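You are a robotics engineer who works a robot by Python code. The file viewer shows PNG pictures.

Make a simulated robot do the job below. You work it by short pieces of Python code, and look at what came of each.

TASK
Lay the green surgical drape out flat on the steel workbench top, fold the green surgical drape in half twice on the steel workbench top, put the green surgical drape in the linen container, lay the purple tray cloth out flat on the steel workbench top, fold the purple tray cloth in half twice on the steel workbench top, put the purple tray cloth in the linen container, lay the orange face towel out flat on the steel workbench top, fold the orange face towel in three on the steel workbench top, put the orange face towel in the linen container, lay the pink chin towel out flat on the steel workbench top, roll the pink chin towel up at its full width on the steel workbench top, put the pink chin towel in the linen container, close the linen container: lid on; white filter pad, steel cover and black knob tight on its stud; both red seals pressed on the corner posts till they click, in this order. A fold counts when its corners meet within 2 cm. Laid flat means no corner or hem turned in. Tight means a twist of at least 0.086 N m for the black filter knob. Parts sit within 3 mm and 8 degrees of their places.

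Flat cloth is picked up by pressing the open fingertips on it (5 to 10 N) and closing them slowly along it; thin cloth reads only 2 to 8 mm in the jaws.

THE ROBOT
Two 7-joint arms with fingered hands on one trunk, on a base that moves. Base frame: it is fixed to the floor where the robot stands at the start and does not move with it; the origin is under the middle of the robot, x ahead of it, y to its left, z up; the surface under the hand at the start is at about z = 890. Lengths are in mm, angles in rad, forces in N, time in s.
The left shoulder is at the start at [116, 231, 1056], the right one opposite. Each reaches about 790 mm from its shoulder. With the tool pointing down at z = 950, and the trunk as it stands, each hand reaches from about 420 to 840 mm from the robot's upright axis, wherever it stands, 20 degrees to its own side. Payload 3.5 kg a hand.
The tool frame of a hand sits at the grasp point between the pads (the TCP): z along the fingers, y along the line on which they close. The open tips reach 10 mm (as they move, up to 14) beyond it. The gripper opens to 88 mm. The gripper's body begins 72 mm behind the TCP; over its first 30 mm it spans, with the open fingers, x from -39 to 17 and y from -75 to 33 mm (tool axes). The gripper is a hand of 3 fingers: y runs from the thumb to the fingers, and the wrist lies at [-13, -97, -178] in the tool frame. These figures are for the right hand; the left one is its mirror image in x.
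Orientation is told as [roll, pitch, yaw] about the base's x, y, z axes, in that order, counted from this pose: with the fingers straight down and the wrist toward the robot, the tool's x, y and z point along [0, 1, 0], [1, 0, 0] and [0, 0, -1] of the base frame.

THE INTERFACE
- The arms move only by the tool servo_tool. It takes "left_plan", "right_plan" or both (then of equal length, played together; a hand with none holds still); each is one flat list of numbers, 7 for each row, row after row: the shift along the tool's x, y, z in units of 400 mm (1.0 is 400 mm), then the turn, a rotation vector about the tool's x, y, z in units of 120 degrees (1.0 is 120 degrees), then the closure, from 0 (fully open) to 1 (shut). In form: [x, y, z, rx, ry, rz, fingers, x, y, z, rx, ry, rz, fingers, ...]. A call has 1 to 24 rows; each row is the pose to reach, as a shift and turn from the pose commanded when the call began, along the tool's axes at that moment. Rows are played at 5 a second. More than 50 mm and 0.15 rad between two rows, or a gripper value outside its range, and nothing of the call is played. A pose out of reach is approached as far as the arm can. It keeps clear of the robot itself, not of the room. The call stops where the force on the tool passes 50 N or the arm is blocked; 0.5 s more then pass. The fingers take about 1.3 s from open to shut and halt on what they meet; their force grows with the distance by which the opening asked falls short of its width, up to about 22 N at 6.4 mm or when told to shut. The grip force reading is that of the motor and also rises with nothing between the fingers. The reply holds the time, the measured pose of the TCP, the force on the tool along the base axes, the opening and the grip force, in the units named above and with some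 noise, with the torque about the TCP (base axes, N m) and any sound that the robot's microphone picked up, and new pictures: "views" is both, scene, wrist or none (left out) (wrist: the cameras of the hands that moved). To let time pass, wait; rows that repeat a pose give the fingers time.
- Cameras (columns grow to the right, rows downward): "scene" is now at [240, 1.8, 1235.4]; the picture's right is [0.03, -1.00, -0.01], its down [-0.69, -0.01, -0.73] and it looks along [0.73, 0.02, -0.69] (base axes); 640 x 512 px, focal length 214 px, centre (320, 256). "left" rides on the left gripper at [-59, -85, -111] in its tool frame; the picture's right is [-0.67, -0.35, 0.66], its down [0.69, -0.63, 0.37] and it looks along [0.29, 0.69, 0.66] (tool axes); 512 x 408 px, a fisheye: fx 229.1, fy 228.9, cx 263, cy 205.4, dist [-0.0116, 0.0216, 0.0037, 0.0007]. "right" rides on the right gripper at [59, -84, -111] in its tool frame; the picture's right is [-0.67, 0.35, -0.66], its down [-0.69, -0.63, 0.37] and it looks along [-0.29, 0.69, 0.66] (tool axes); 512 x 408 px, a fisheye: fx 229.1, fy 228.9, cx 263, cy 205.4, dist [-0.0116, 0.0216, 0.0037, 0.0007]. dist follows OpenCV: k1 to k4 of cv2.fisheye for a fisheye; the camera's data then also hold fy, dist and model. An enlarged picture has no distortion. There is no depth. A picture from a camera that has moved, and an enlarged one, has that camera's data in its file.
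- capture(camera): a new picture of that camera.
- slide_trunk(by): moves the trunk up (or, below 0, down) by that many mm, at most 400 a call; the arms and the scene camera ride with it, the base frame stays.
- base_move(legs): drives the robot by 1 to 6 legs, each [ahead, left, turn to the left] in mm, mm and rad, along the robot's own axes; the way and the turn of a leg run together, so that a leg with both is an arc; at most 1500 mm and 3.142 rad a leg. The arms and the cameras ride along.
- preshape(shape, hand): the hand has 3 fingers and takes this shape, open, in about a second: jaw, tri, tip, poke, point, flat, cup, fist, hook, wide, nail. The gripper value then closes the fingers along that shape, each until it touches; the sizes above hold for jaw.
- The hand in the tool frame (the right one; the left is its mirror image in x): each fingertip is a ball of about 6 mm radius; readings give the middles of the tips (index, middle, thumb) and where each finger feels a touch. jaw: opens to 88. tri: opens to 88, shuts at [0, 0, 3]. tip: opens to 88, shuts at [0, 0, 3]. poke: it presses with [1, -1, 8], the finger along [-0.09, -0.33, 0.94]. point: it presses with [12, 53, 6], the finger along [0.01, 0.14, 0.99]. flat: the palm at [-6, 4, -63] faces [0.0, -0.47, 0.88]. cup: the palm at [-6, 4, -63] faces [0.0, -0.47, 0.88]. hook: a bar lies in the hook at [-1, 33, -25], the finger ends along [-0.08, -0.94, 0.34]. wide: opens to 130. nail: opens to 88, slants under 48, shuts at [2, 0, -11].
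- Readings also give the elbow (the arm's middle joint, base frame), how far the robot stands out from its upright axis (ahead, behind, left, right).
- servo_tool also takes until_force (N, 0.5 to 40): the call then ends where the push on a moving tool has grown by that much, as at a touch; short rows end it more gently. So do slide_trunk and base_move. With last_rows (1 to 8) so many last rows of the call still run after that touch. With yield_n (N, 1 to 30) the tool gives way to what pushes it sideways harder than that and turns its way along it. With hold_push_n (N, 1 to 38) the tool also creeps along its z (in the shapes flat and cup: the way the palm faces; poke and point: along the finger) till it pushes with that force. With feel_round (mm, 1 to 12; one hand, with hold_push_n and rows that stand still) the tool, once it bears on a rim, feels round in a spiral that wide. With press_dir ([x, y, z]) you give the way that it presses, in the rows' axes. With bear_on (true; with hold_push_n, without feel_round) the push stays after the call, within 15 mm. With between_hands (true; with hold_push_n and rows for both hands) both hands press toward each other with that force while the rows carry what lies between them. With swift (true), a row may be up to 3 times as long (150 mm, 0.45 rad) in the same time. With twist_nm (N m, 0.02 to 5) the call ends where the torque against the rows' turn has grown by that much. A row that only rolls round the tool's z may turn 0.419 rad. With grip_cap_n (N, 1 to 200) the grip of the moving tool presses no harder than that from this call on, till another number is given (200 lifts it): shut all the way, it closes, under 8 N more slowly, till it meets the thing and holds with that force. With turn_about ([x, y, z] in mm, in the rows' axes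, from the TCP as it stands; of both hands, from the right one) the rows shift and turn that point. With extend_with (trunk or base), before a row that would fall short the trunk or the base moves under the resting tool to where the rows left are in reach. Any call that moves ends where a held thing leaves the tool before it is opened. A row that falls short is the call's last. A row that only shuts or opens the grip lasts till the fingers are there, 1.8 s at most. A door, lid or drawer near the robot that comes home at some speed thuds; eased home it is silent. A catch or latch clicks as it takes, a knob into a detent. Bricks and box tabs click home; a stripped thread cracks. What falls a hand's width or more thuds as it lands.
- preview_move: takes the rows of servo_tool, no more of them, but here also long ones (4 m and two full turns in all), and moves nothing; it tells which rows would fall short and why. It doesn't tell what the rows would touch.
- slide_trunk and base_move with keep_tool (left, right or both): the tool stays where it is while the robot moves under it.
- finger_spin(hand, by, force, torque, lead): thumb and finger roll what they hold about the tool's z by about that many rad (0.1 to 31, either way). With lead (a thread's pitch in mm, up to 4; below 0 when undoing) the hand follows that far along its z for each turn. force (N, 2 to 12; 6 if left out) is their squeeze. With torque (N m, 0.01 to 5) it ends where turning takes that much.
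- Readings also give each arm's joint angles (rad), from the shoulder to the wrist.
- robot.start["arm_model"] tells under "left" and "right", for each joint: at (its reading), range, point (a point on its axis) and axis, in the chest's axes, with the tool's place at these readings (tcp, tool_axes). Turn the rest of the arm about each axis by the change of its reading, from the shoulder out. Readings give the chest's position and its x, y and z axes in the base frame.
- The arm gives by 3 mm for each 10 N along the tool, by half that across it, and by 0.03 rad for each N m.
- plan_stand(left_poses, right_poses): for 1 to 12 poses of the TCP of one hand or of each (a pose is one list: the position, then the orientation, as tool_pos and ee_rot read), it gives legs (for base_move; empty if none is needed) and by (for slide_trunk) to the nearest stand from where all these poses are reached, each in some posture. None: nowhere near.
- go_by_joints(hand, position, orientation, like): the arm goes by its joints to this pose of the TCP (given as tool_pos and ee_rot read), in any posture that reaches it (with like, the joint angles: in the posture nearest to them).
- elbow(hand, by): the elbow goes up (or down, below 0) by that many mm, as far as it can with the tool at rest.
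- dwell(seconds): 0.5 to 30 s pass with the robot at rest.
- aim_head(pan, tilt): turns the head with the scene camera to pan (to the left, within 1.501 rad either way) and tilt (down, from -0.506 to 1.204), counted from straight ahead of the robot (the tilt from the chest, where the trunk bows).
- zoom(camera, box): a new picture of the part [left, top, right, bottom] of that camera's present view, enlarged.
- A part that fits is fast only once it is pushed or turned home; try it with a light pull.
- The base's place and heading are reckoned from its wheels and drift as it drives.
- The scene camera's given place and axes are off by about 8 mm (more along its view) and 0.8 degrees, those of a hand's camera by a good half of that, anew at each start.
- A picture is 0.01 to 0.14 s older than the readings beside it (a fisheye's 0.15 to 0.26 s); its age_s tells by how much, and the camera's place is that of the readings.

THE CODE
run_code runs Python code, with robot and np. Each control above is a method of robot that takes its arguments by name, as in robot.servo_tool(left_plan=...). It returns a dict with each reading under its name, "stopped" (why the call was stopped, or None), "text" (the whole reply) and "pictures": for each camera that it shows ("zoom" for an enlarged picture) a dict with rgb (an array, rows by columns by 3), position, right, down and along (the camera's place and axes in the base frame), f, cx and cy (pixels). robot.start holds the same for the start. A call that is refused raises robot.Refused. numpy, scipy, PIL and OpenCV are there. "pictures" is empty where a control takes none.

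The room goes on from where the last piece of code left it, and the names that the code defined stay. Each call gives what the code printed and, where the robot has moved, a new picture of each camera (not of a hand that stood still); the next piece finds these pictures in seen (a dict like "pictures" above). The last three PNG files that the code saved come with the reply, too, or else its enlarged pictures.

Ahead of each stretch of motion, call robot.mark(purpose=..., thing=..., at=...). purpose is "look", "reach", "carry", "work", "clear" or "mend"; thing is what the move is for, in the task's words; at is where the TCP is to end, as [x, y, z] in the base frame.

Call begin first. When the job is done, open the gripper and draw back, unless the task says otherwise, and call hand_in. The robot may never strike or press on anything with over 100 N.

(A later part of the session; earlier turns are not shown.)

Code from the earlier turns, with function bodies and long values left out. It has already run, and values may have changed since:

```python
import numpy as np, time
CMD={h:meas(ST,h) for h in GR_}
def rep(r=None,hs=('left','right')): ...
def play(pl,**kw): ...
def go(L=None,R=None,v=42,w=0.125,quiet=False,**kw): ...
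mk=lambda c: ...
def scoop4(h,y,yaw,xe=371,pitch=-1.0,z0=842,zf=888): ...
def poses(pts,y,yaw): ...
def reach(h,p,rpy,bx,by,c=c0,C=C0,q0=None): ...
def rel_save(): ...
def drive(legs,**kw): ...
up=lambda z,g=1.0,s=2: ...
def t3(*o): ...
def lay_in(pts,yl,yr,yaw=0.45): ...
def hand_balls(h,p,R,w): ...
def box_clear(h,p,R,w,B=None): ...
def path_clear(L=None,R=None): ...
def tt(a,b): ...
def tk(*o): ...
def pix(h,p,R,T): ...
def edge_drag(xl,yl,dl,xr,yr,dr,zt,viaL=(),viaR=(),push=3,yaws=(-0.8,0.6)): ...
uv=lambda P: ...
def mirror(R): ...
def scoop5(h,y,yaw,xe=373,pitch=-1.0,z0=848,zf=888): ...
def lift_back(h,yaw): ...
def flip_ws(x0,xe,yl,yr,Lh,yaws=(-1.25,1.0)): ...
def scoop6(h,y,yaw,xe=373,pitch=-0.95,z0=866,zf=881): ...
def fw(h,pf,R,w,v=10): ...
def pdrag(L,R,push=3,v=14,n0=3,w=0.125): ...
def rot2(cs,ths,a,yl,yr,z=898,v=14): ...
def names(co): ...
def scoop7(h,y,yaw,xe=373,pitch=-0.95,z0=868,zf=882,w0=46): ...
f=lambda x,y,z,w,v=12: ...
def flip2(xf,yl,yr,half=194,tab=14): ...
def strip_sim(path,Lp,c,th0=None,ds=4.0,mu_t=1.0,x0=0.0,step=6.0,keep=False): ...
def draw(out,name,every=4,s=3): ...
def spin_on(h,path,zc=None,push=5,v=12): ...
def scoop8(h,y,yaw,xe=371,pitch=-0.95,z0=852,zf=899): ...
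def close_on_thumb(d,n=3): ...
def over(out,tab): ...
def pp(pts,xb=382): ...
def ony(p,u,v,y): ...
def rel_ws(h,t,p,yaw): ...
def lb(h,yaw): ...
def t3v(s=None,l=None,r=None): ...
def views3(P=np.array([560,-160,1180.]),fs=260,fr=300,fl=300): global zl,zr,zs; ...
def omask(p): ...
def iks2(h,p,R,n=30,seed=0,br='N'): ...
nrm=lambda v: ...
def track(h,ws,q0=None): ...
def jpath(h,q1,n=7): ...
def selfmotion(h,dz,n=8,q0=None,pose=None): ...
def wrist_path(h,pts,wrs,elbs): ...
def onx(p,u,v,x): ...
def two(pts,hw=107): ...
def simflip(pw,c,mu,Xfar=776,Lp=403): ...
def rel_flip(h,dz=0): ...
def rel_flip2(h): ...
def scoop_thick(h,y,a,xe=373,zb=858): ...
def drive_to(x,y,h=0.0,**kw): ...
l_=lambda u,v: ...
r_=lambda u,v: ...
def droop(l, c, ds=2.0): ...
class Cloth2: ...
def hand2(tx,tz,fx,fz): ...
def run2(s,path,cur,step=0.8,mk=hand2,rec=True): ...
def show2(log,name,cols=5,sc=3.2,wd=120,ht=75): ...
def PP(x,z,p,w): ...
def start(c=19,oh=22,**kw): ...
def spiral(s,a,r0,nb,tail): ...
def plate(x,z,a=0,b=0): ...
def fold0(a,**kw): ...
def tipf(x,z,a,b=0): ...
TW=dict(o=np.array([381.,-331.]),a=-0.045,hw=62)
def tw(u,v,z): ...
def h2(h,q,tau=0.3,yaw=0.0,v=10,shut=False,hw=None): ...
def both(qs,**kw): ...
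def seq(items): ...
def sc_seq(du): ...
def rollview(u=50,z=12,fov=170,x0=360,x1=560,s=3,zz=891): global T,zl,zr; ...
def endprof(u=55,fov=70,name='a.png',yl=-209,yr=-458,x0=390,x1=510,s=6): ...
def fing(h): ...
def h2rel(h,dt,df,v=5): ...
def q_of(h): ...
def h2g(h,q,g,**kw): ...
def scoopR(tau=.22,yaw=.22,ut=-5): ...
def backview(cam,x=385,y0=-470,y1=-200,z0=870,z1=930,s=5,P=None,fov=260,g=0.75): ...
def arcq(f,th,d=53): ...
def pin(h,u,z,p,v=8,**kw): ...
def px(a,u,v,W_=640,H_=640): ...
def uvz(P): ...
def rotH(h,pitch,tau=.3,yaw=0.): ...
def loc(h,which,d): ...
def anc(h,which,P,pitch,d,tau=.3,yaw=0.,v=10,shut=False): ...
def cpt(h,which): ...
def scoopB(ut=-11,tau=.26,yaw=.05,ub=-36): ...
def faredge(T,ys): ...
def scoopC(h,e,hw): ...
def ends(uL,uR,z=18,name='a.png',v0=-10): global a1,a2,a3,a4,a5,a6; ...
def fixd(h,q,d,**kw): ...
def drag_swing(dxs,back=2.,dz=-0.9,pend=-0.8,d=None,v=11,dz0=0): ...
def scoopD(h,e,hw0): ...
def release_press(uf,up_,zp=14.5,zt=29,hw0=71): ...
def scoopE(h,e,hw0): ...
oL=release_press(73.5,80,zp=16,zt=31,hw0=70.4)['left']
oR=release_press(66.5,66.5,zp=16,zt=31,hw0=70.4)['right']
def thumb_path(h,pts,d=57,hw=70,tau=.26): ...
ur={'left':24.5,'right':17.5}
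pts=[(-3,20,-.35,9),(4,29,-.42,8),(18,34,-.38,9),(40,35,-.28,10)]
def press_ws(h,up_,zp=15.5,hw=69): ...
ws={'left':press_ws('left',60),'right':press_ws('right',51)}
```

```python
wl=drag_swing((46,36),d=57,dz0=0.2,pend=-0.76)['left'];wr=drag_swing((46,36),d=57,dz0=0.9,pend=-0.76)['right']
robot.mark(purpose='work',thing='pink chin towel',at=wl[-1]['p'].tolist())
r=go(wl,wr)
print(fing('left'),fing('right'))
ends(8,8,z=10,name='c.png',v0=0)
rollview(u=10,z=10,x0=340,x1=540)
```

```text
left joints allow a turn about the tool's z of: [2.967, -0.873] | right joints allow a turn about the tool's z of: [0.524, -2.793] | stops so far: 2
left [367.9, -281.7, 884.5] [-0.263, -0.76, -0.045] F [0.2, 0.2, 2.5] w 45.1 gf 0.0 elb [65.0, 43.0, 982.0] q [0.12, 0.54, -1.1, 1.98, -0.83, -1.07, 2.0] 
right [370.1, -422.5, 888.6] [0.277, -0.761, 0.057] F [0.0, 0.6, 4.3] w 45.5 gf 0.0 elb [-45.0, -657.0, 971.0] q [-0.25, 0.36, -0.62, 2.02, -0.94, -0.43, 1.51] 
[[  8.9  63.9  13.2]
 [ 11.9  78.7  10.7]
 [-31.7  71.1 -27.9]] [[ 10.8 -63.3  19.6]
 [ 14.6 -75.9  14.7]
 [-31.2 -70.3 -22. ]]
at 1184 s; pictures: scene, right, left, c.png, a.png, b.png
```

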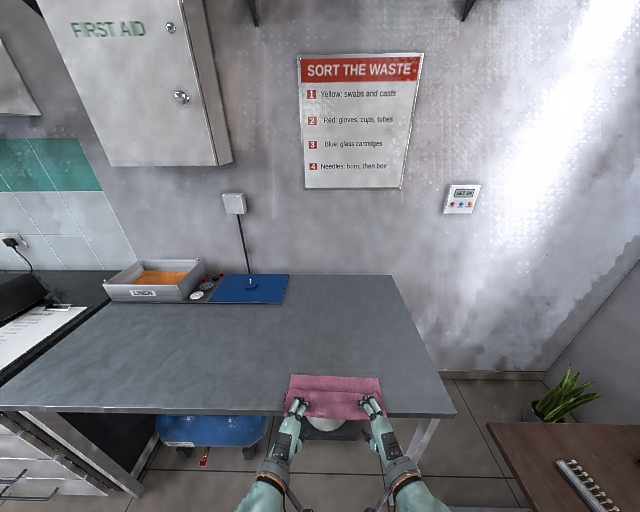

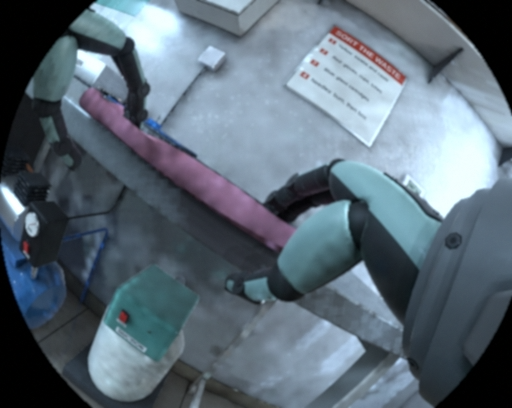

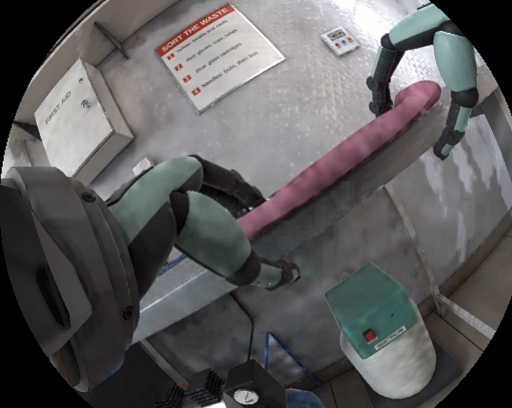

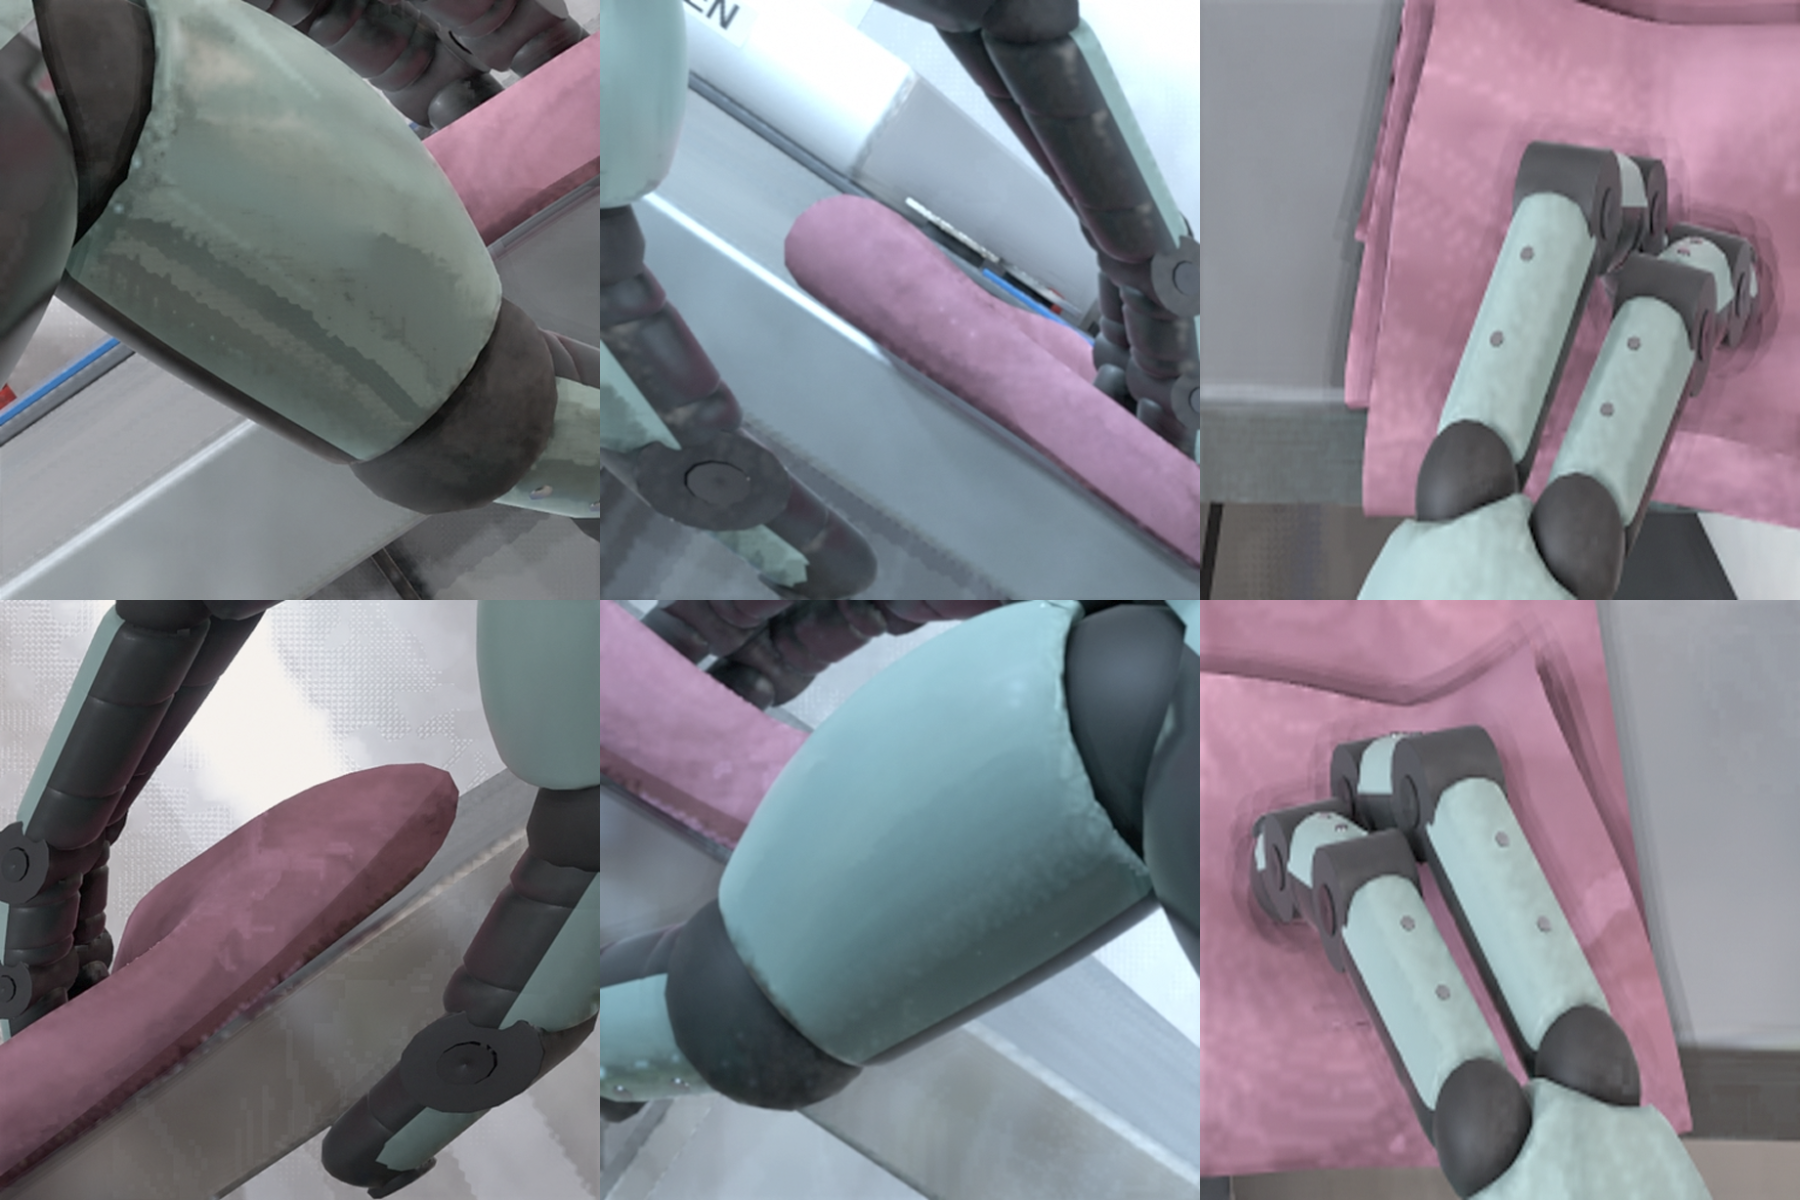

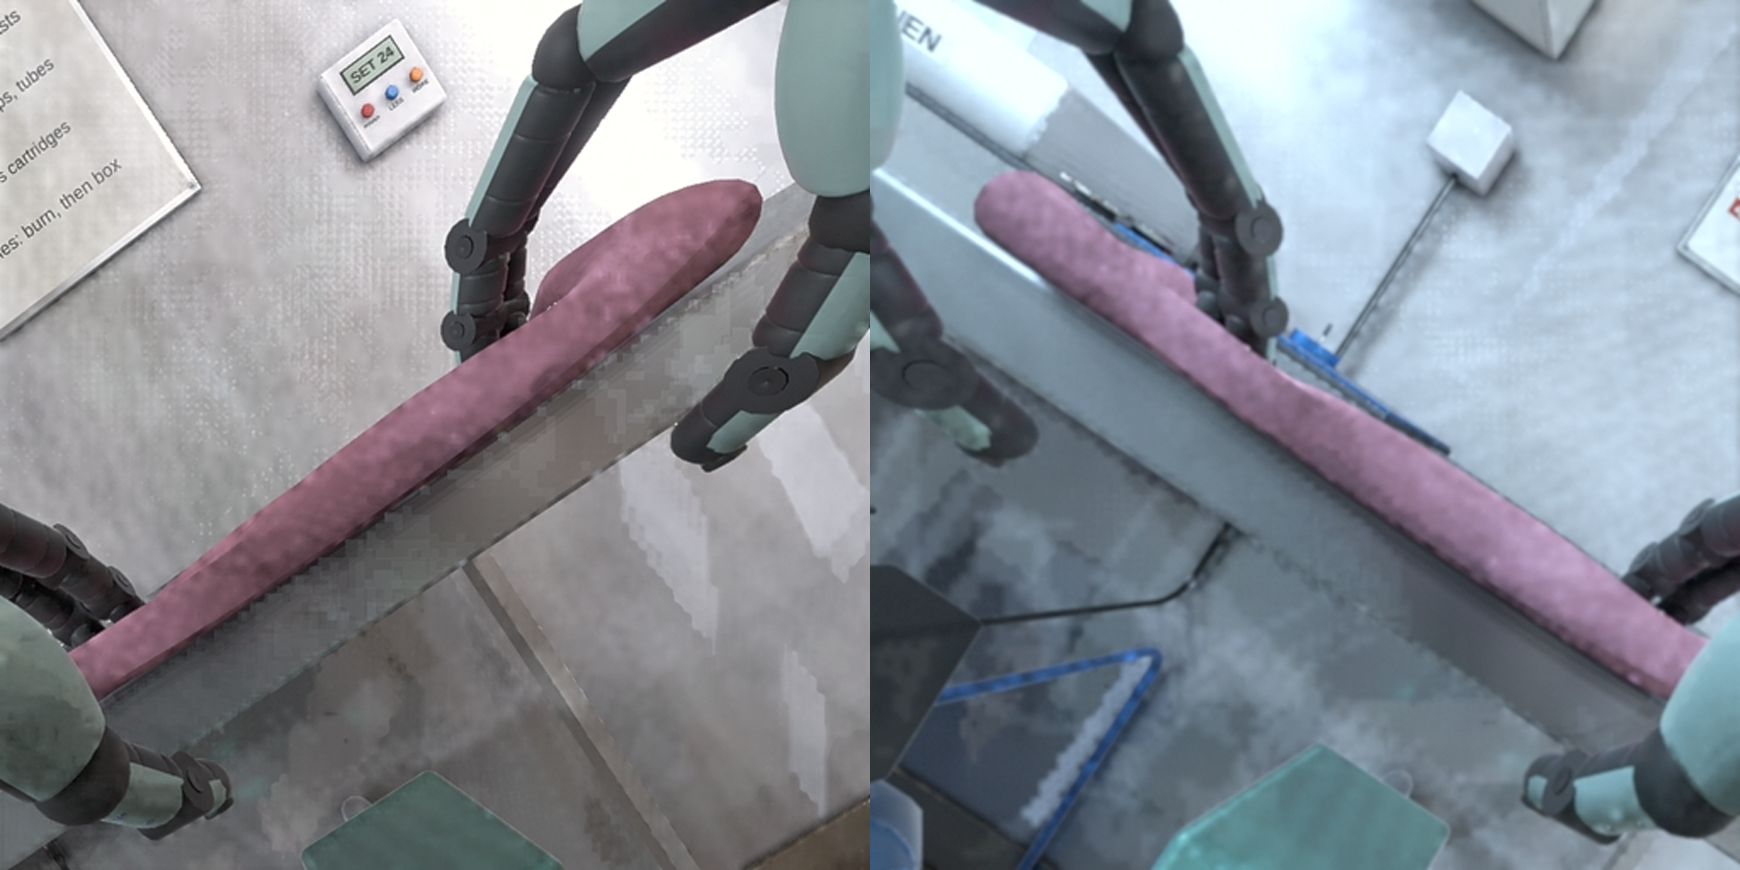

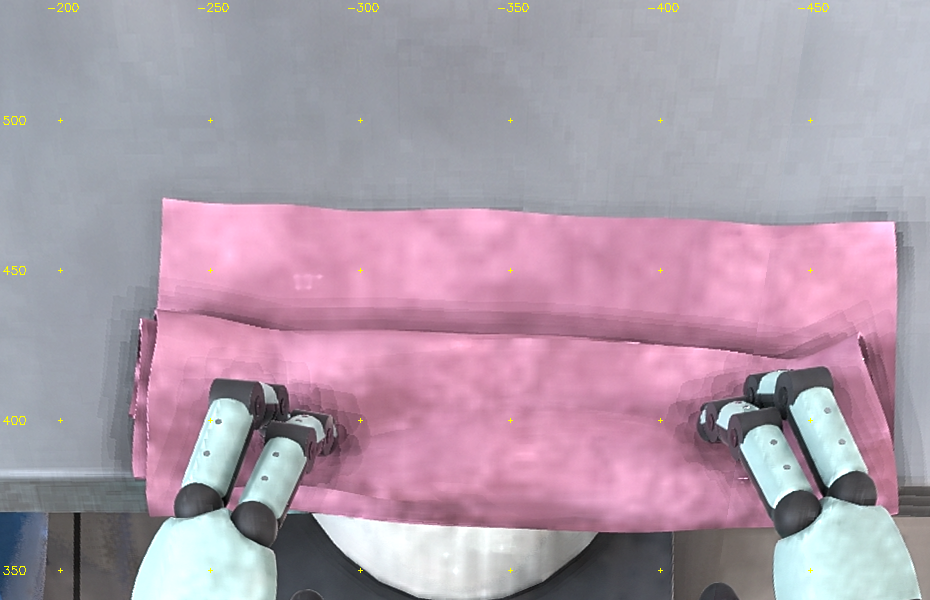

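```python
hw0=70.6;TW['hw']=69.5
robot.mark(purpose='reach',thing='pink chin towel',at=tw(2,69,15).tolist())
r=go(scoopE('left',0.3,hw0),scoopE('right',-0.6,hw0))
print(fing('left'),fing('right'))
ends(5,5,z=12,name='c.png',v0=0)
rollview(u=10,z=10,x0=340,x1=540)
```

```text
left joints allow a turn about the tool's z of: [3.316, -1.047] | right joints allow a turn about the tool's z of: [0.524, -3.84] | stops so far: 2
left [381.3, -281.0, 903.4] [-0.268, -0.847, -0.041] F [-0.1, -0.3, 0.0] w 20.2 gf 0.0 elb [71.0, 43.0, 980.0] q [0.14, 0.54, -1.08, 1.97, -0.92, -1.06, 2.04] 
right [382.6, -422.8, 905.2] [0.273, -0.848, 0.06] F [0.0, -0.3, 0.5] w 22.6 gf 8.0 elb [-48.0, -646.0, 967.0] q [-0.26, 0.31, -0.57, 2.02, -1.12, -0.35, 1.58] 
[[13.4 64.3 24.9]
 [15.6 77.8 21.7]
 [-8.6 70.7 -1.9]] [[ 12.5 -65.3  27. ]
 [ 17.  -77.8  24.5]
 [ -9.  -70.5   0.9]]
at 1186 s; pictures: scene, right, left, c.png, a.png, b.png
```

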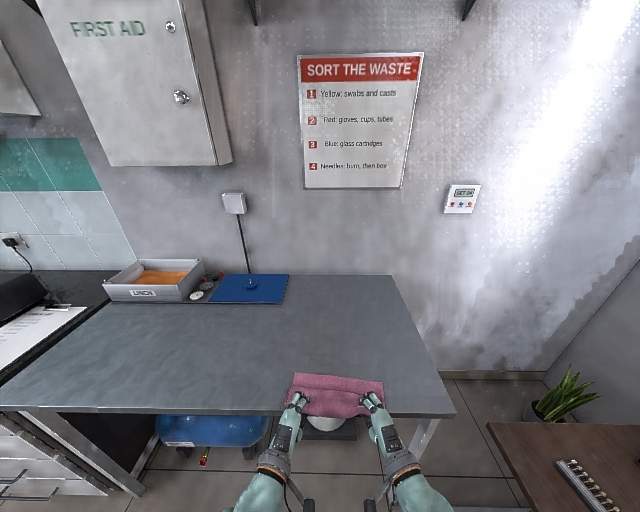

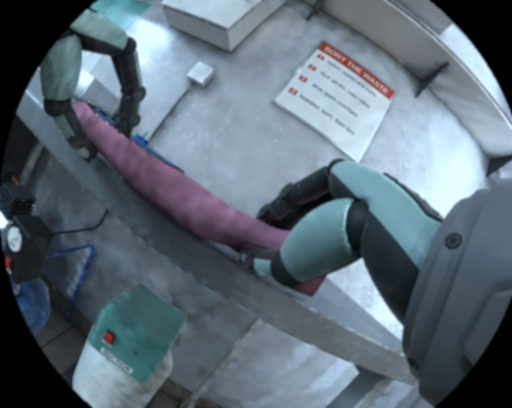

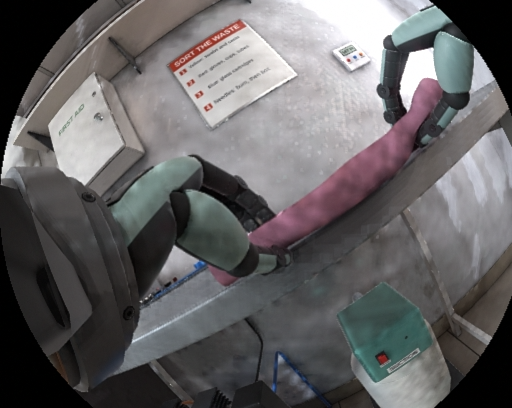

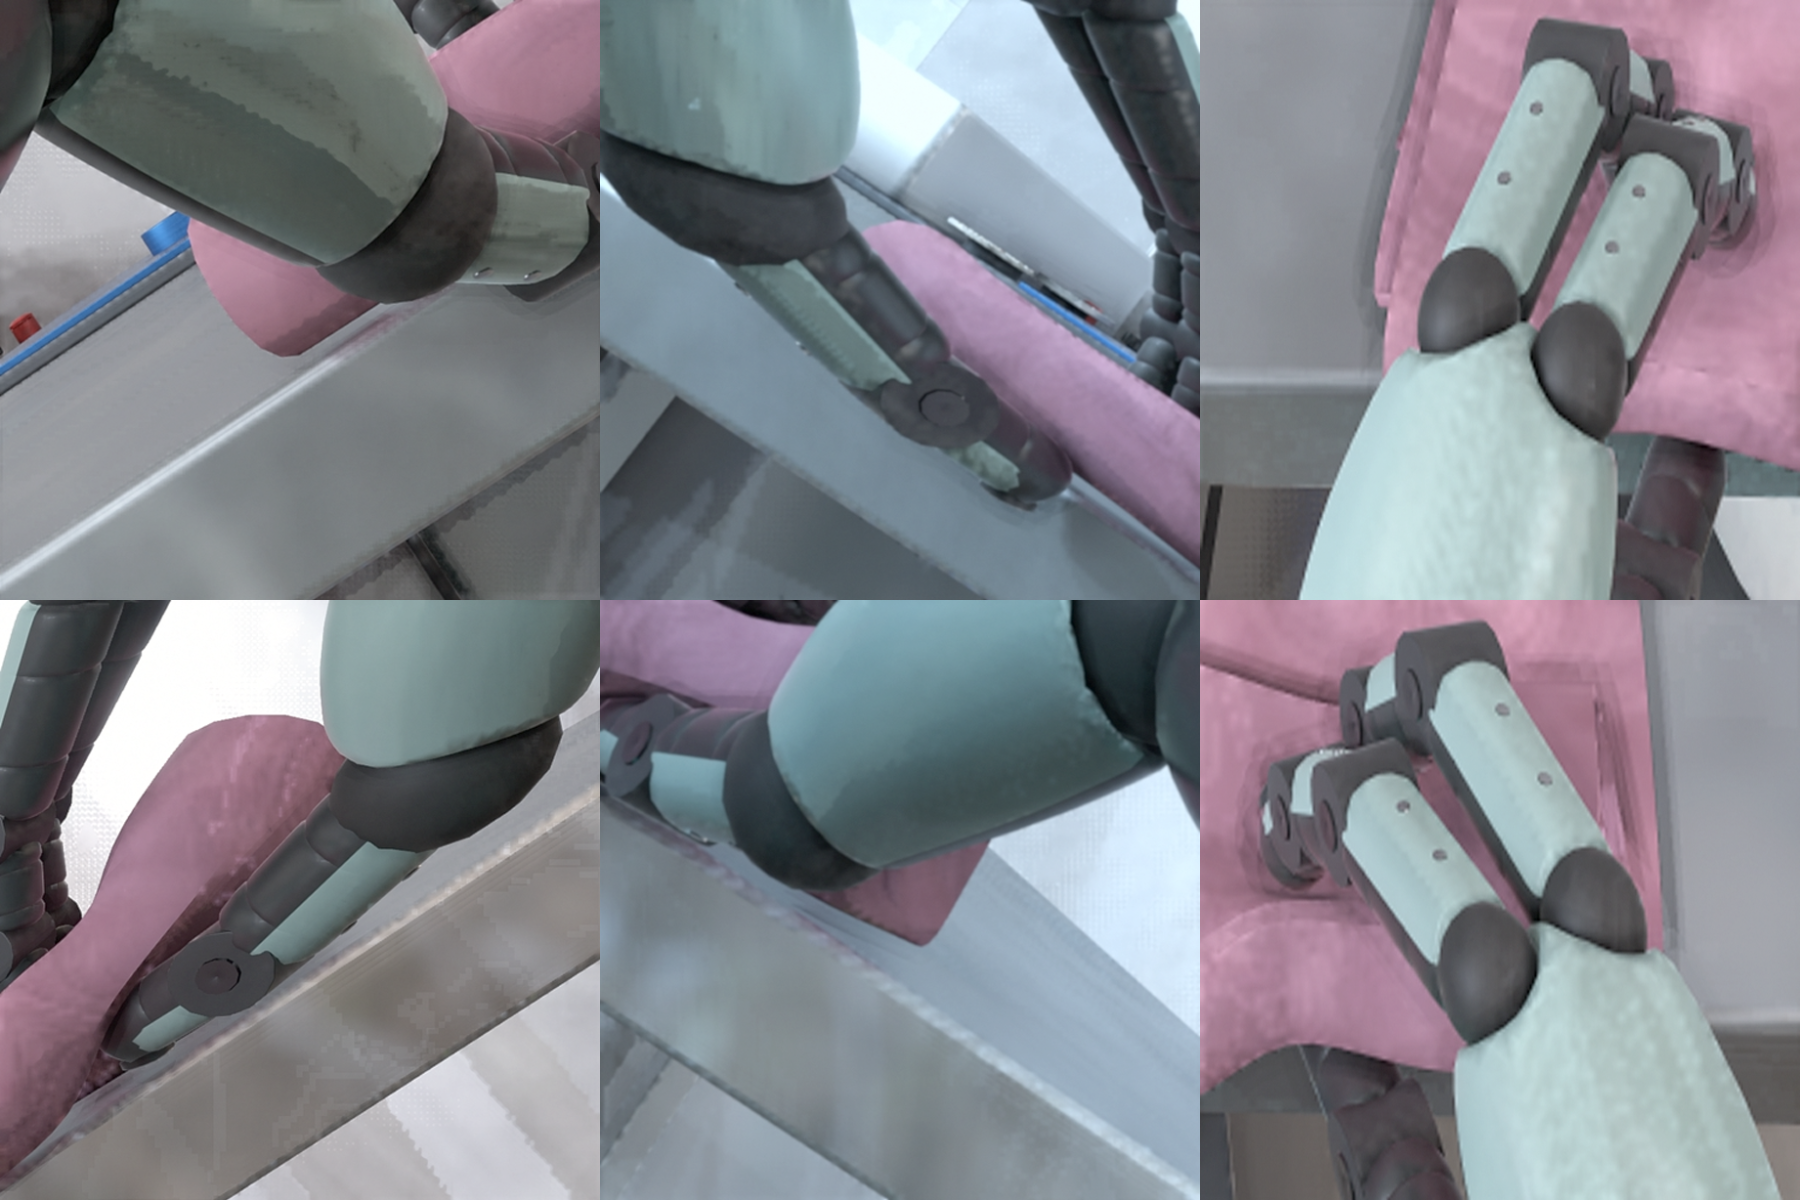

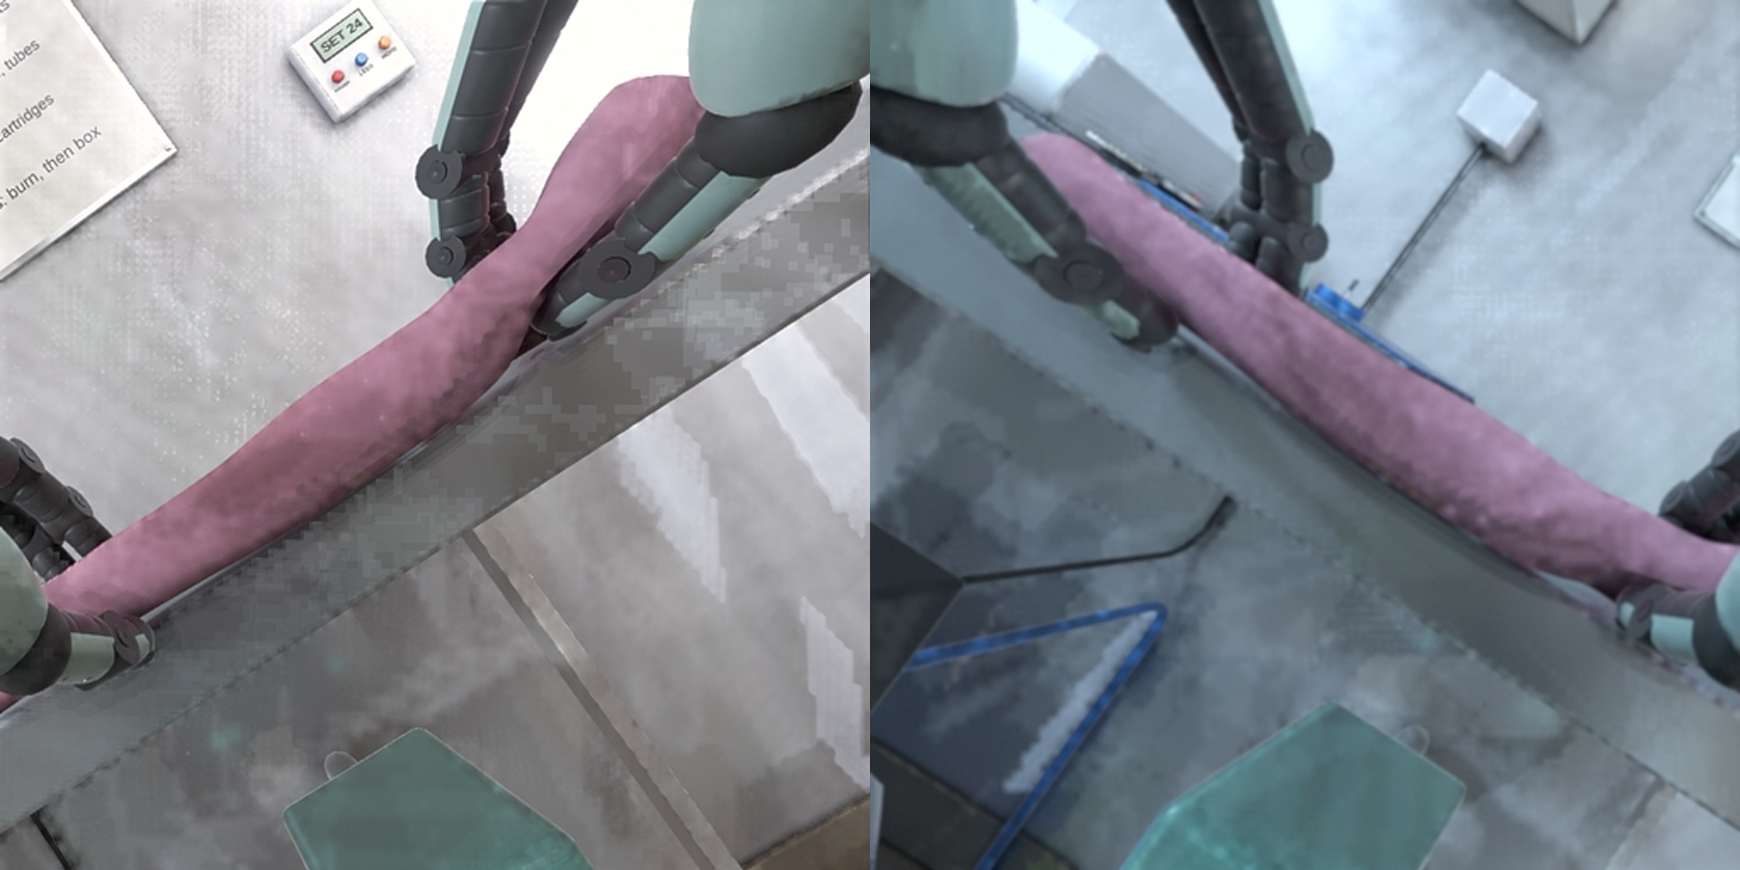

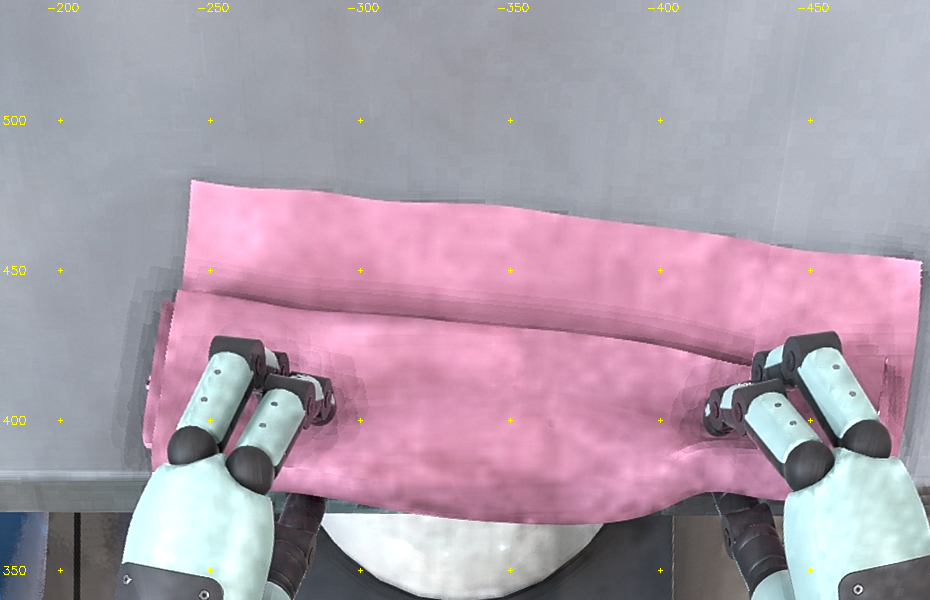

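```python
s_={'left':np.array([-0.3,0,0.7]),'right':np.array([-1.0,0,0.0])}
r=play({h:[(CMD[h][0]+s_[h],CMD[h][1],1.0)]*4 for h in('left','right')});rep(r)
print(fing('left'),fing('right'))
ends(5,5,z=12,name='c.png',v0=0)
rollview(u=10,z=10,x0=340,x1=540)
```

```text
left joints allow a turn about the tool's z of: [3.142, -0.873] | right joints allow a turn about the tool's z of: [0.524, -3.84] | stops so far: 2
left [381.7, -281.7, 904.6] [-0.266, -0.85, -0.042] F [0.3, -1.0, 1.6] w 0.2 gf 12.8 elb [73.0, 42.0, 983.0] q [0.14, 0.54, -1.08, 1.98, -0.92, -1.06, 2.03] 
right [381.2, -421.9, 905.2] [0.273, -0.848, 0.06] F [-1.4, 1.4, 0.3] w 11.0 gf 6.7 elb [-48.0, -644.0, 969.0] q [-0.26, 0.31, -0.57, 2.01, -1.13, -0.34, 1.58] 
[[ 3.5 67.5 14.5]
 [ 8.5 77.4 13.3]
 [-4.1 70.8  3.7]] [[  6.  -63.7  20.5]
 [ 10.2 -77.3  22. ]
 [ -4.8 -70.1  10. ]]
at 1188 s; pictures: scene, left, c.png, a.png, b.png
```

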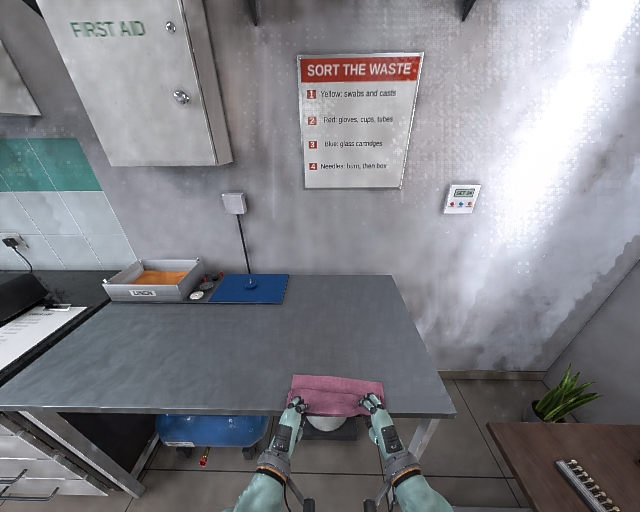

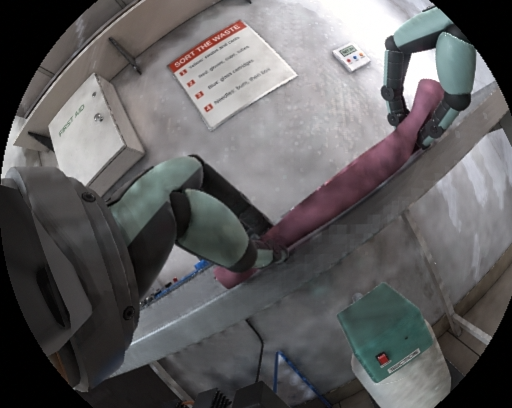

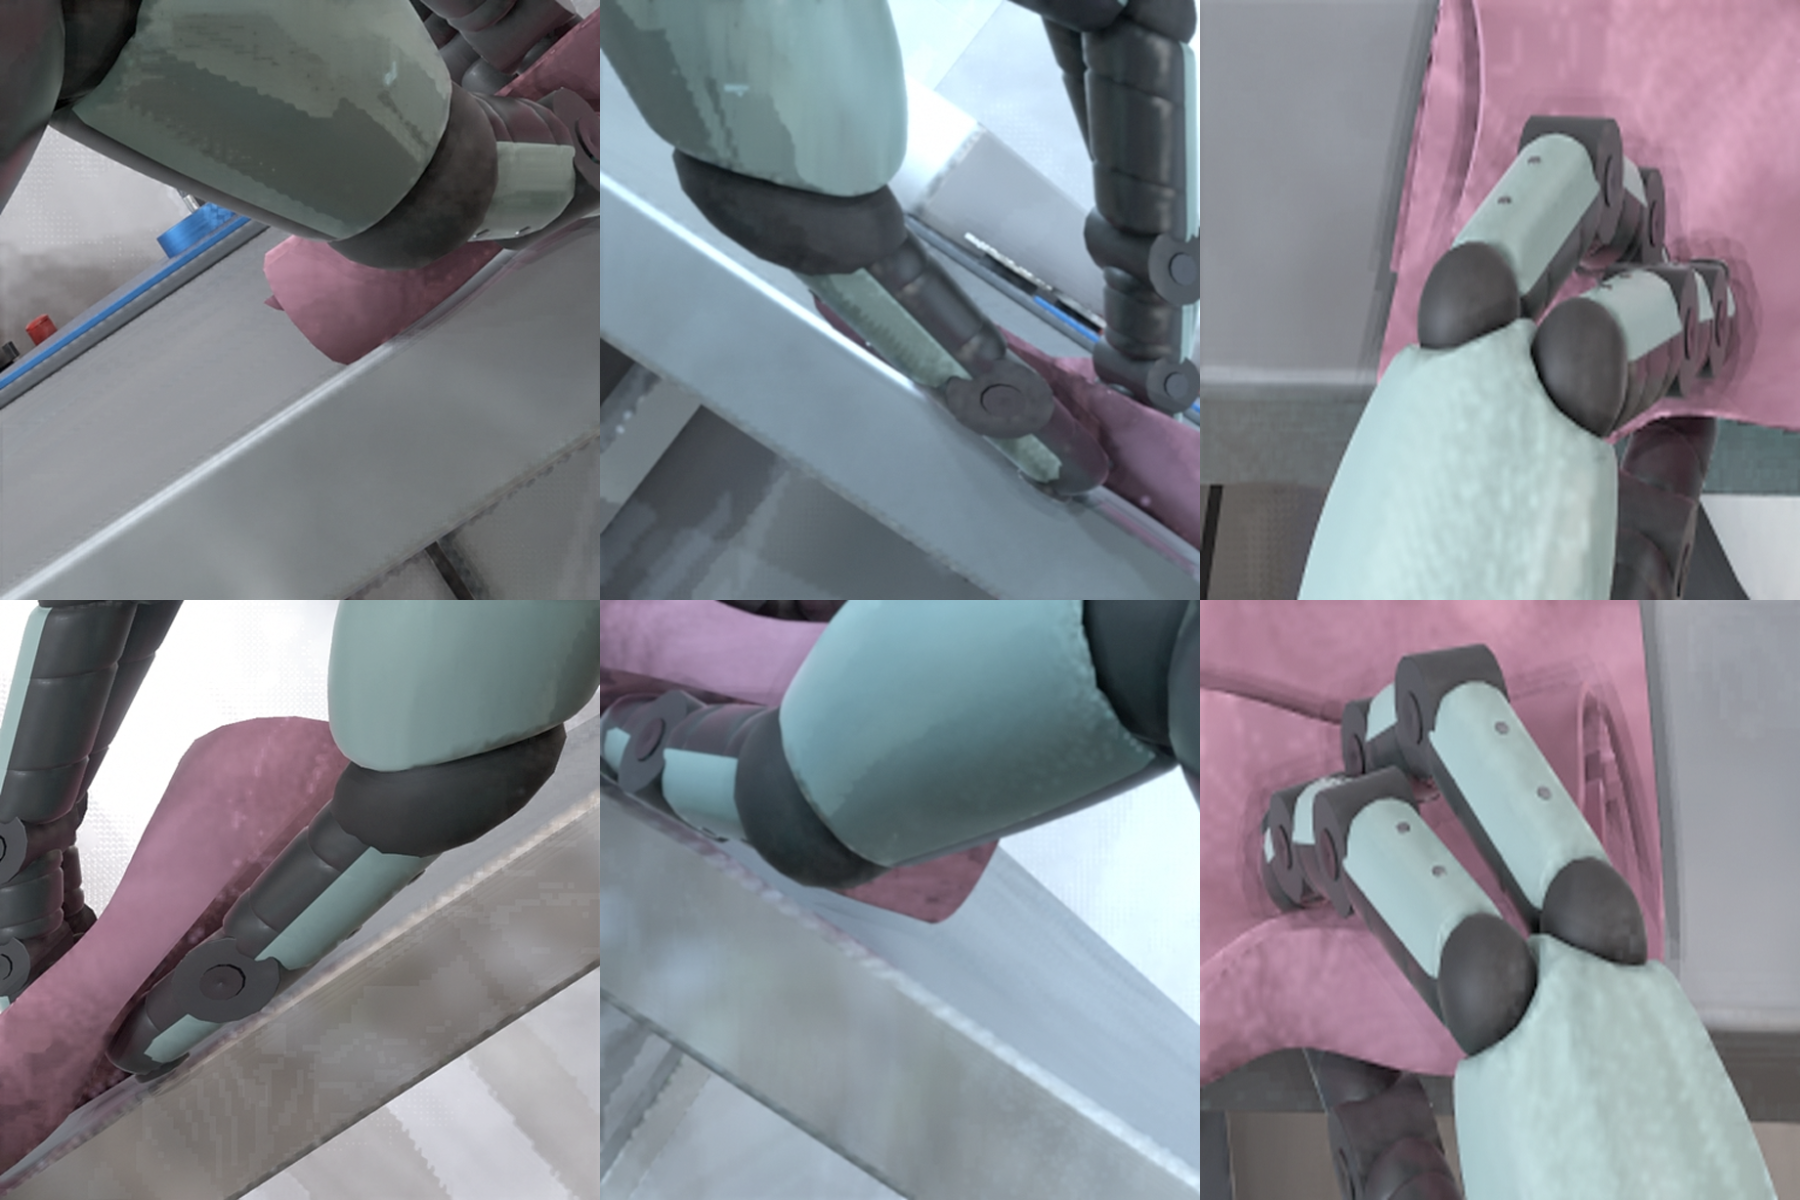

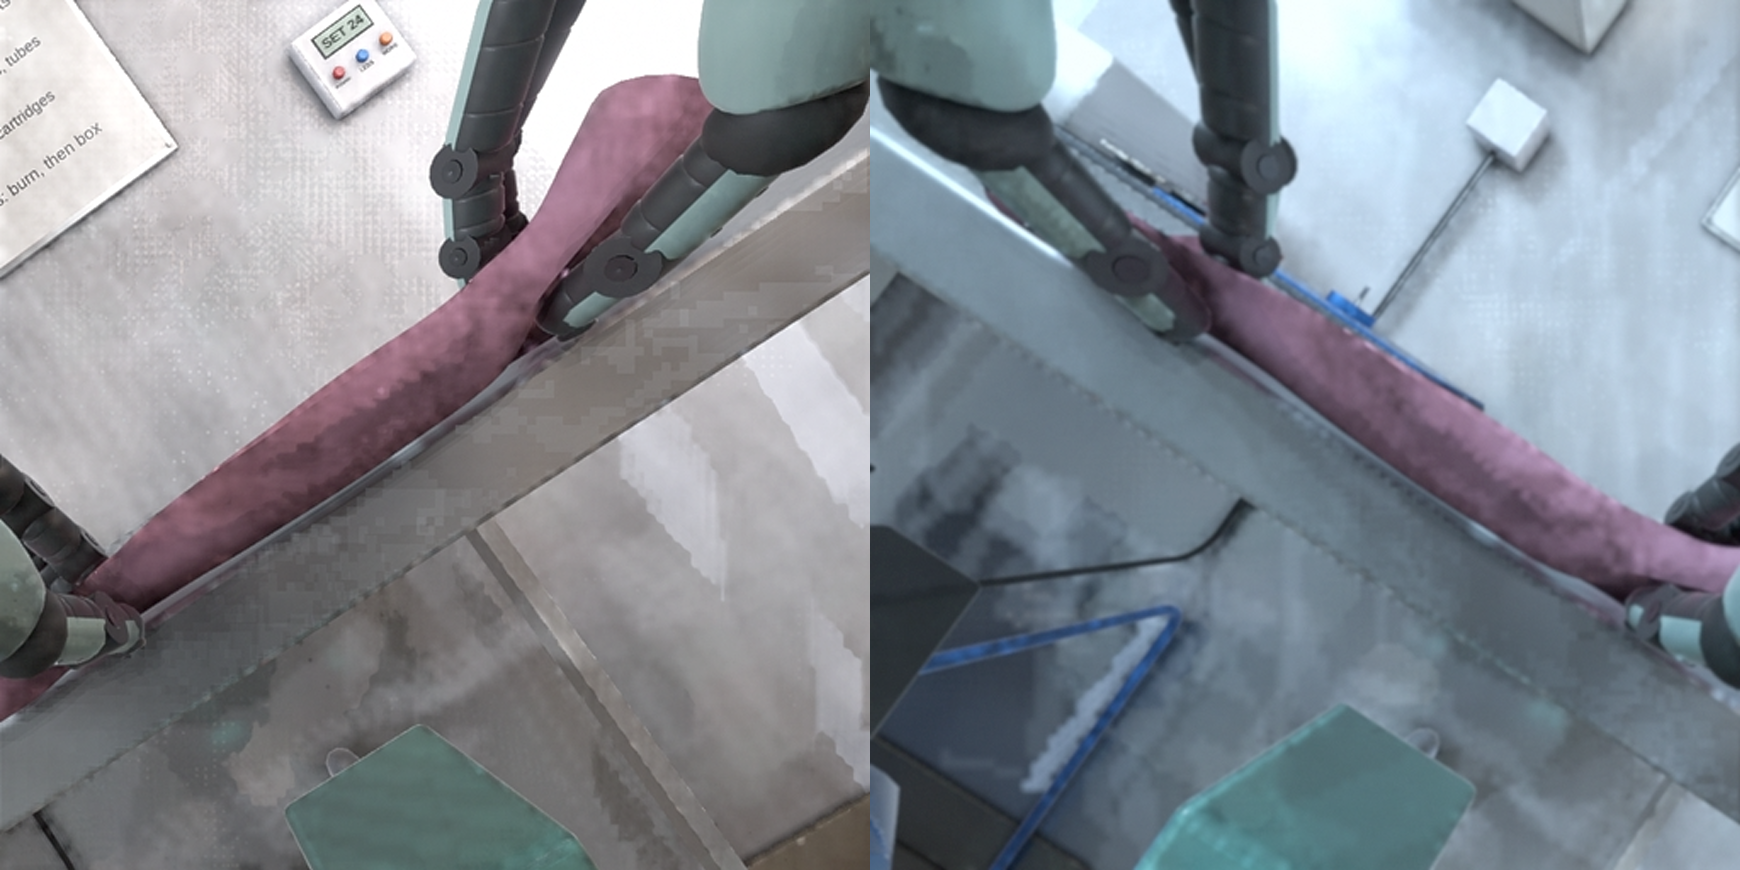

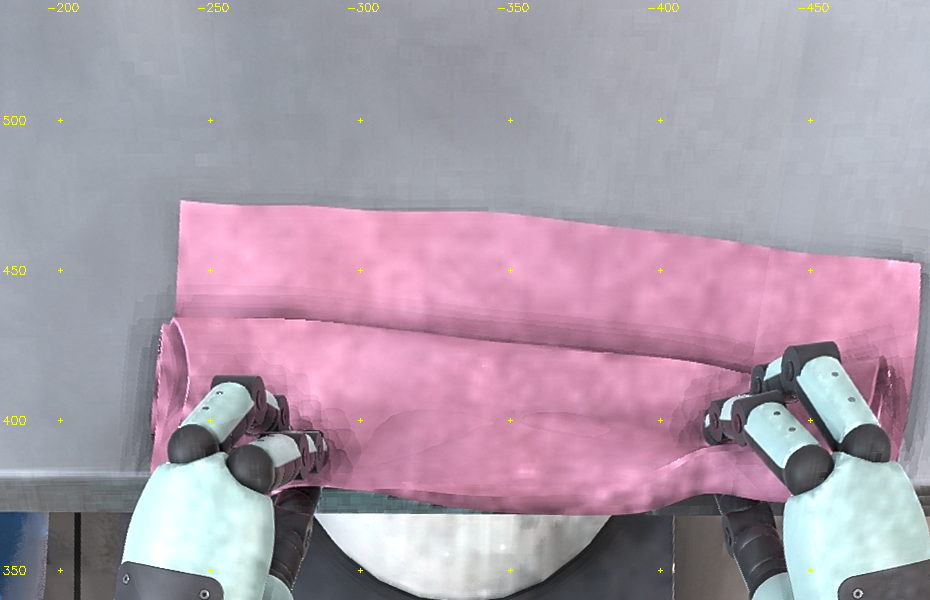

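```python
arcL=[(13,26,-.5,.035),(31,39,-.15,.015),(52,44,.2,0),(70,41,.5,0),(80,34,.6,0),(84,27,.64,0)]
arcR=[(10,25,-.5,.035),(23,34,-.15,.015),(40,38,.2,0),(55,37,.5,0),(64,32,.6,0),(68,27,.64,0)]
robot.mark(purpose='work',thing='pink chin towel',at=tw(84,70,27).tolist())
ws={h:[pin(h,u,z,p,v=9,tau=.25,yaw=yw,hw=hw_) for (u,z,p,yw),hw_ in zip(a_,(70,70,69.8,69.6,69.6,69.6))] for h,a_ in(('left',arcL),('right',arcR))}
r=go(ws['left'],ws['right'])
print(fing('left'),fing('right'))
ends(70,58,z=18,name='c.png',v0=0)
rollview(u=62,z=18,x0=360,x1=560)
```

```text
left joints allow a turn about the tool's z of: [1.745, -1.222] | right joints allow a turn about the tool's z of: [1.571, -1.745] | stops so far: 2
left [466.1, -281.1, 917.6] [-0.246, 0.647, 0.011] F [-0.5, 0.2, 0.5] w 0.2 gf 12.9 elb [257.0, -68.0, 1049.0] q [0.77, 0.21, -0.45, 1.37, 1.45, -2.18, 1.61] 
right [453.0, -421.9, 917.5] [0.254, 0.644, 0.013] F [1.1, -0.3, 0.9] w 5.2 gf 6.2 elb [234.0, -606.0, 1028.0] q [0.66, 0.24, -0.34, 1.5, 1.49, -2.32, 1.59] 
[[84.2 62.4 29.3]
 [81.9 79.2 23.4]
 [73.1 69.1 34. ]] [[ 76.9 -65.2  20.9]
 [ 75.8 -78.3  19. ]
 [ 64.1 -70.1  31.9]]
at 1192 s; pictures: scene, right, left, c.png, a.png, b.png
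```

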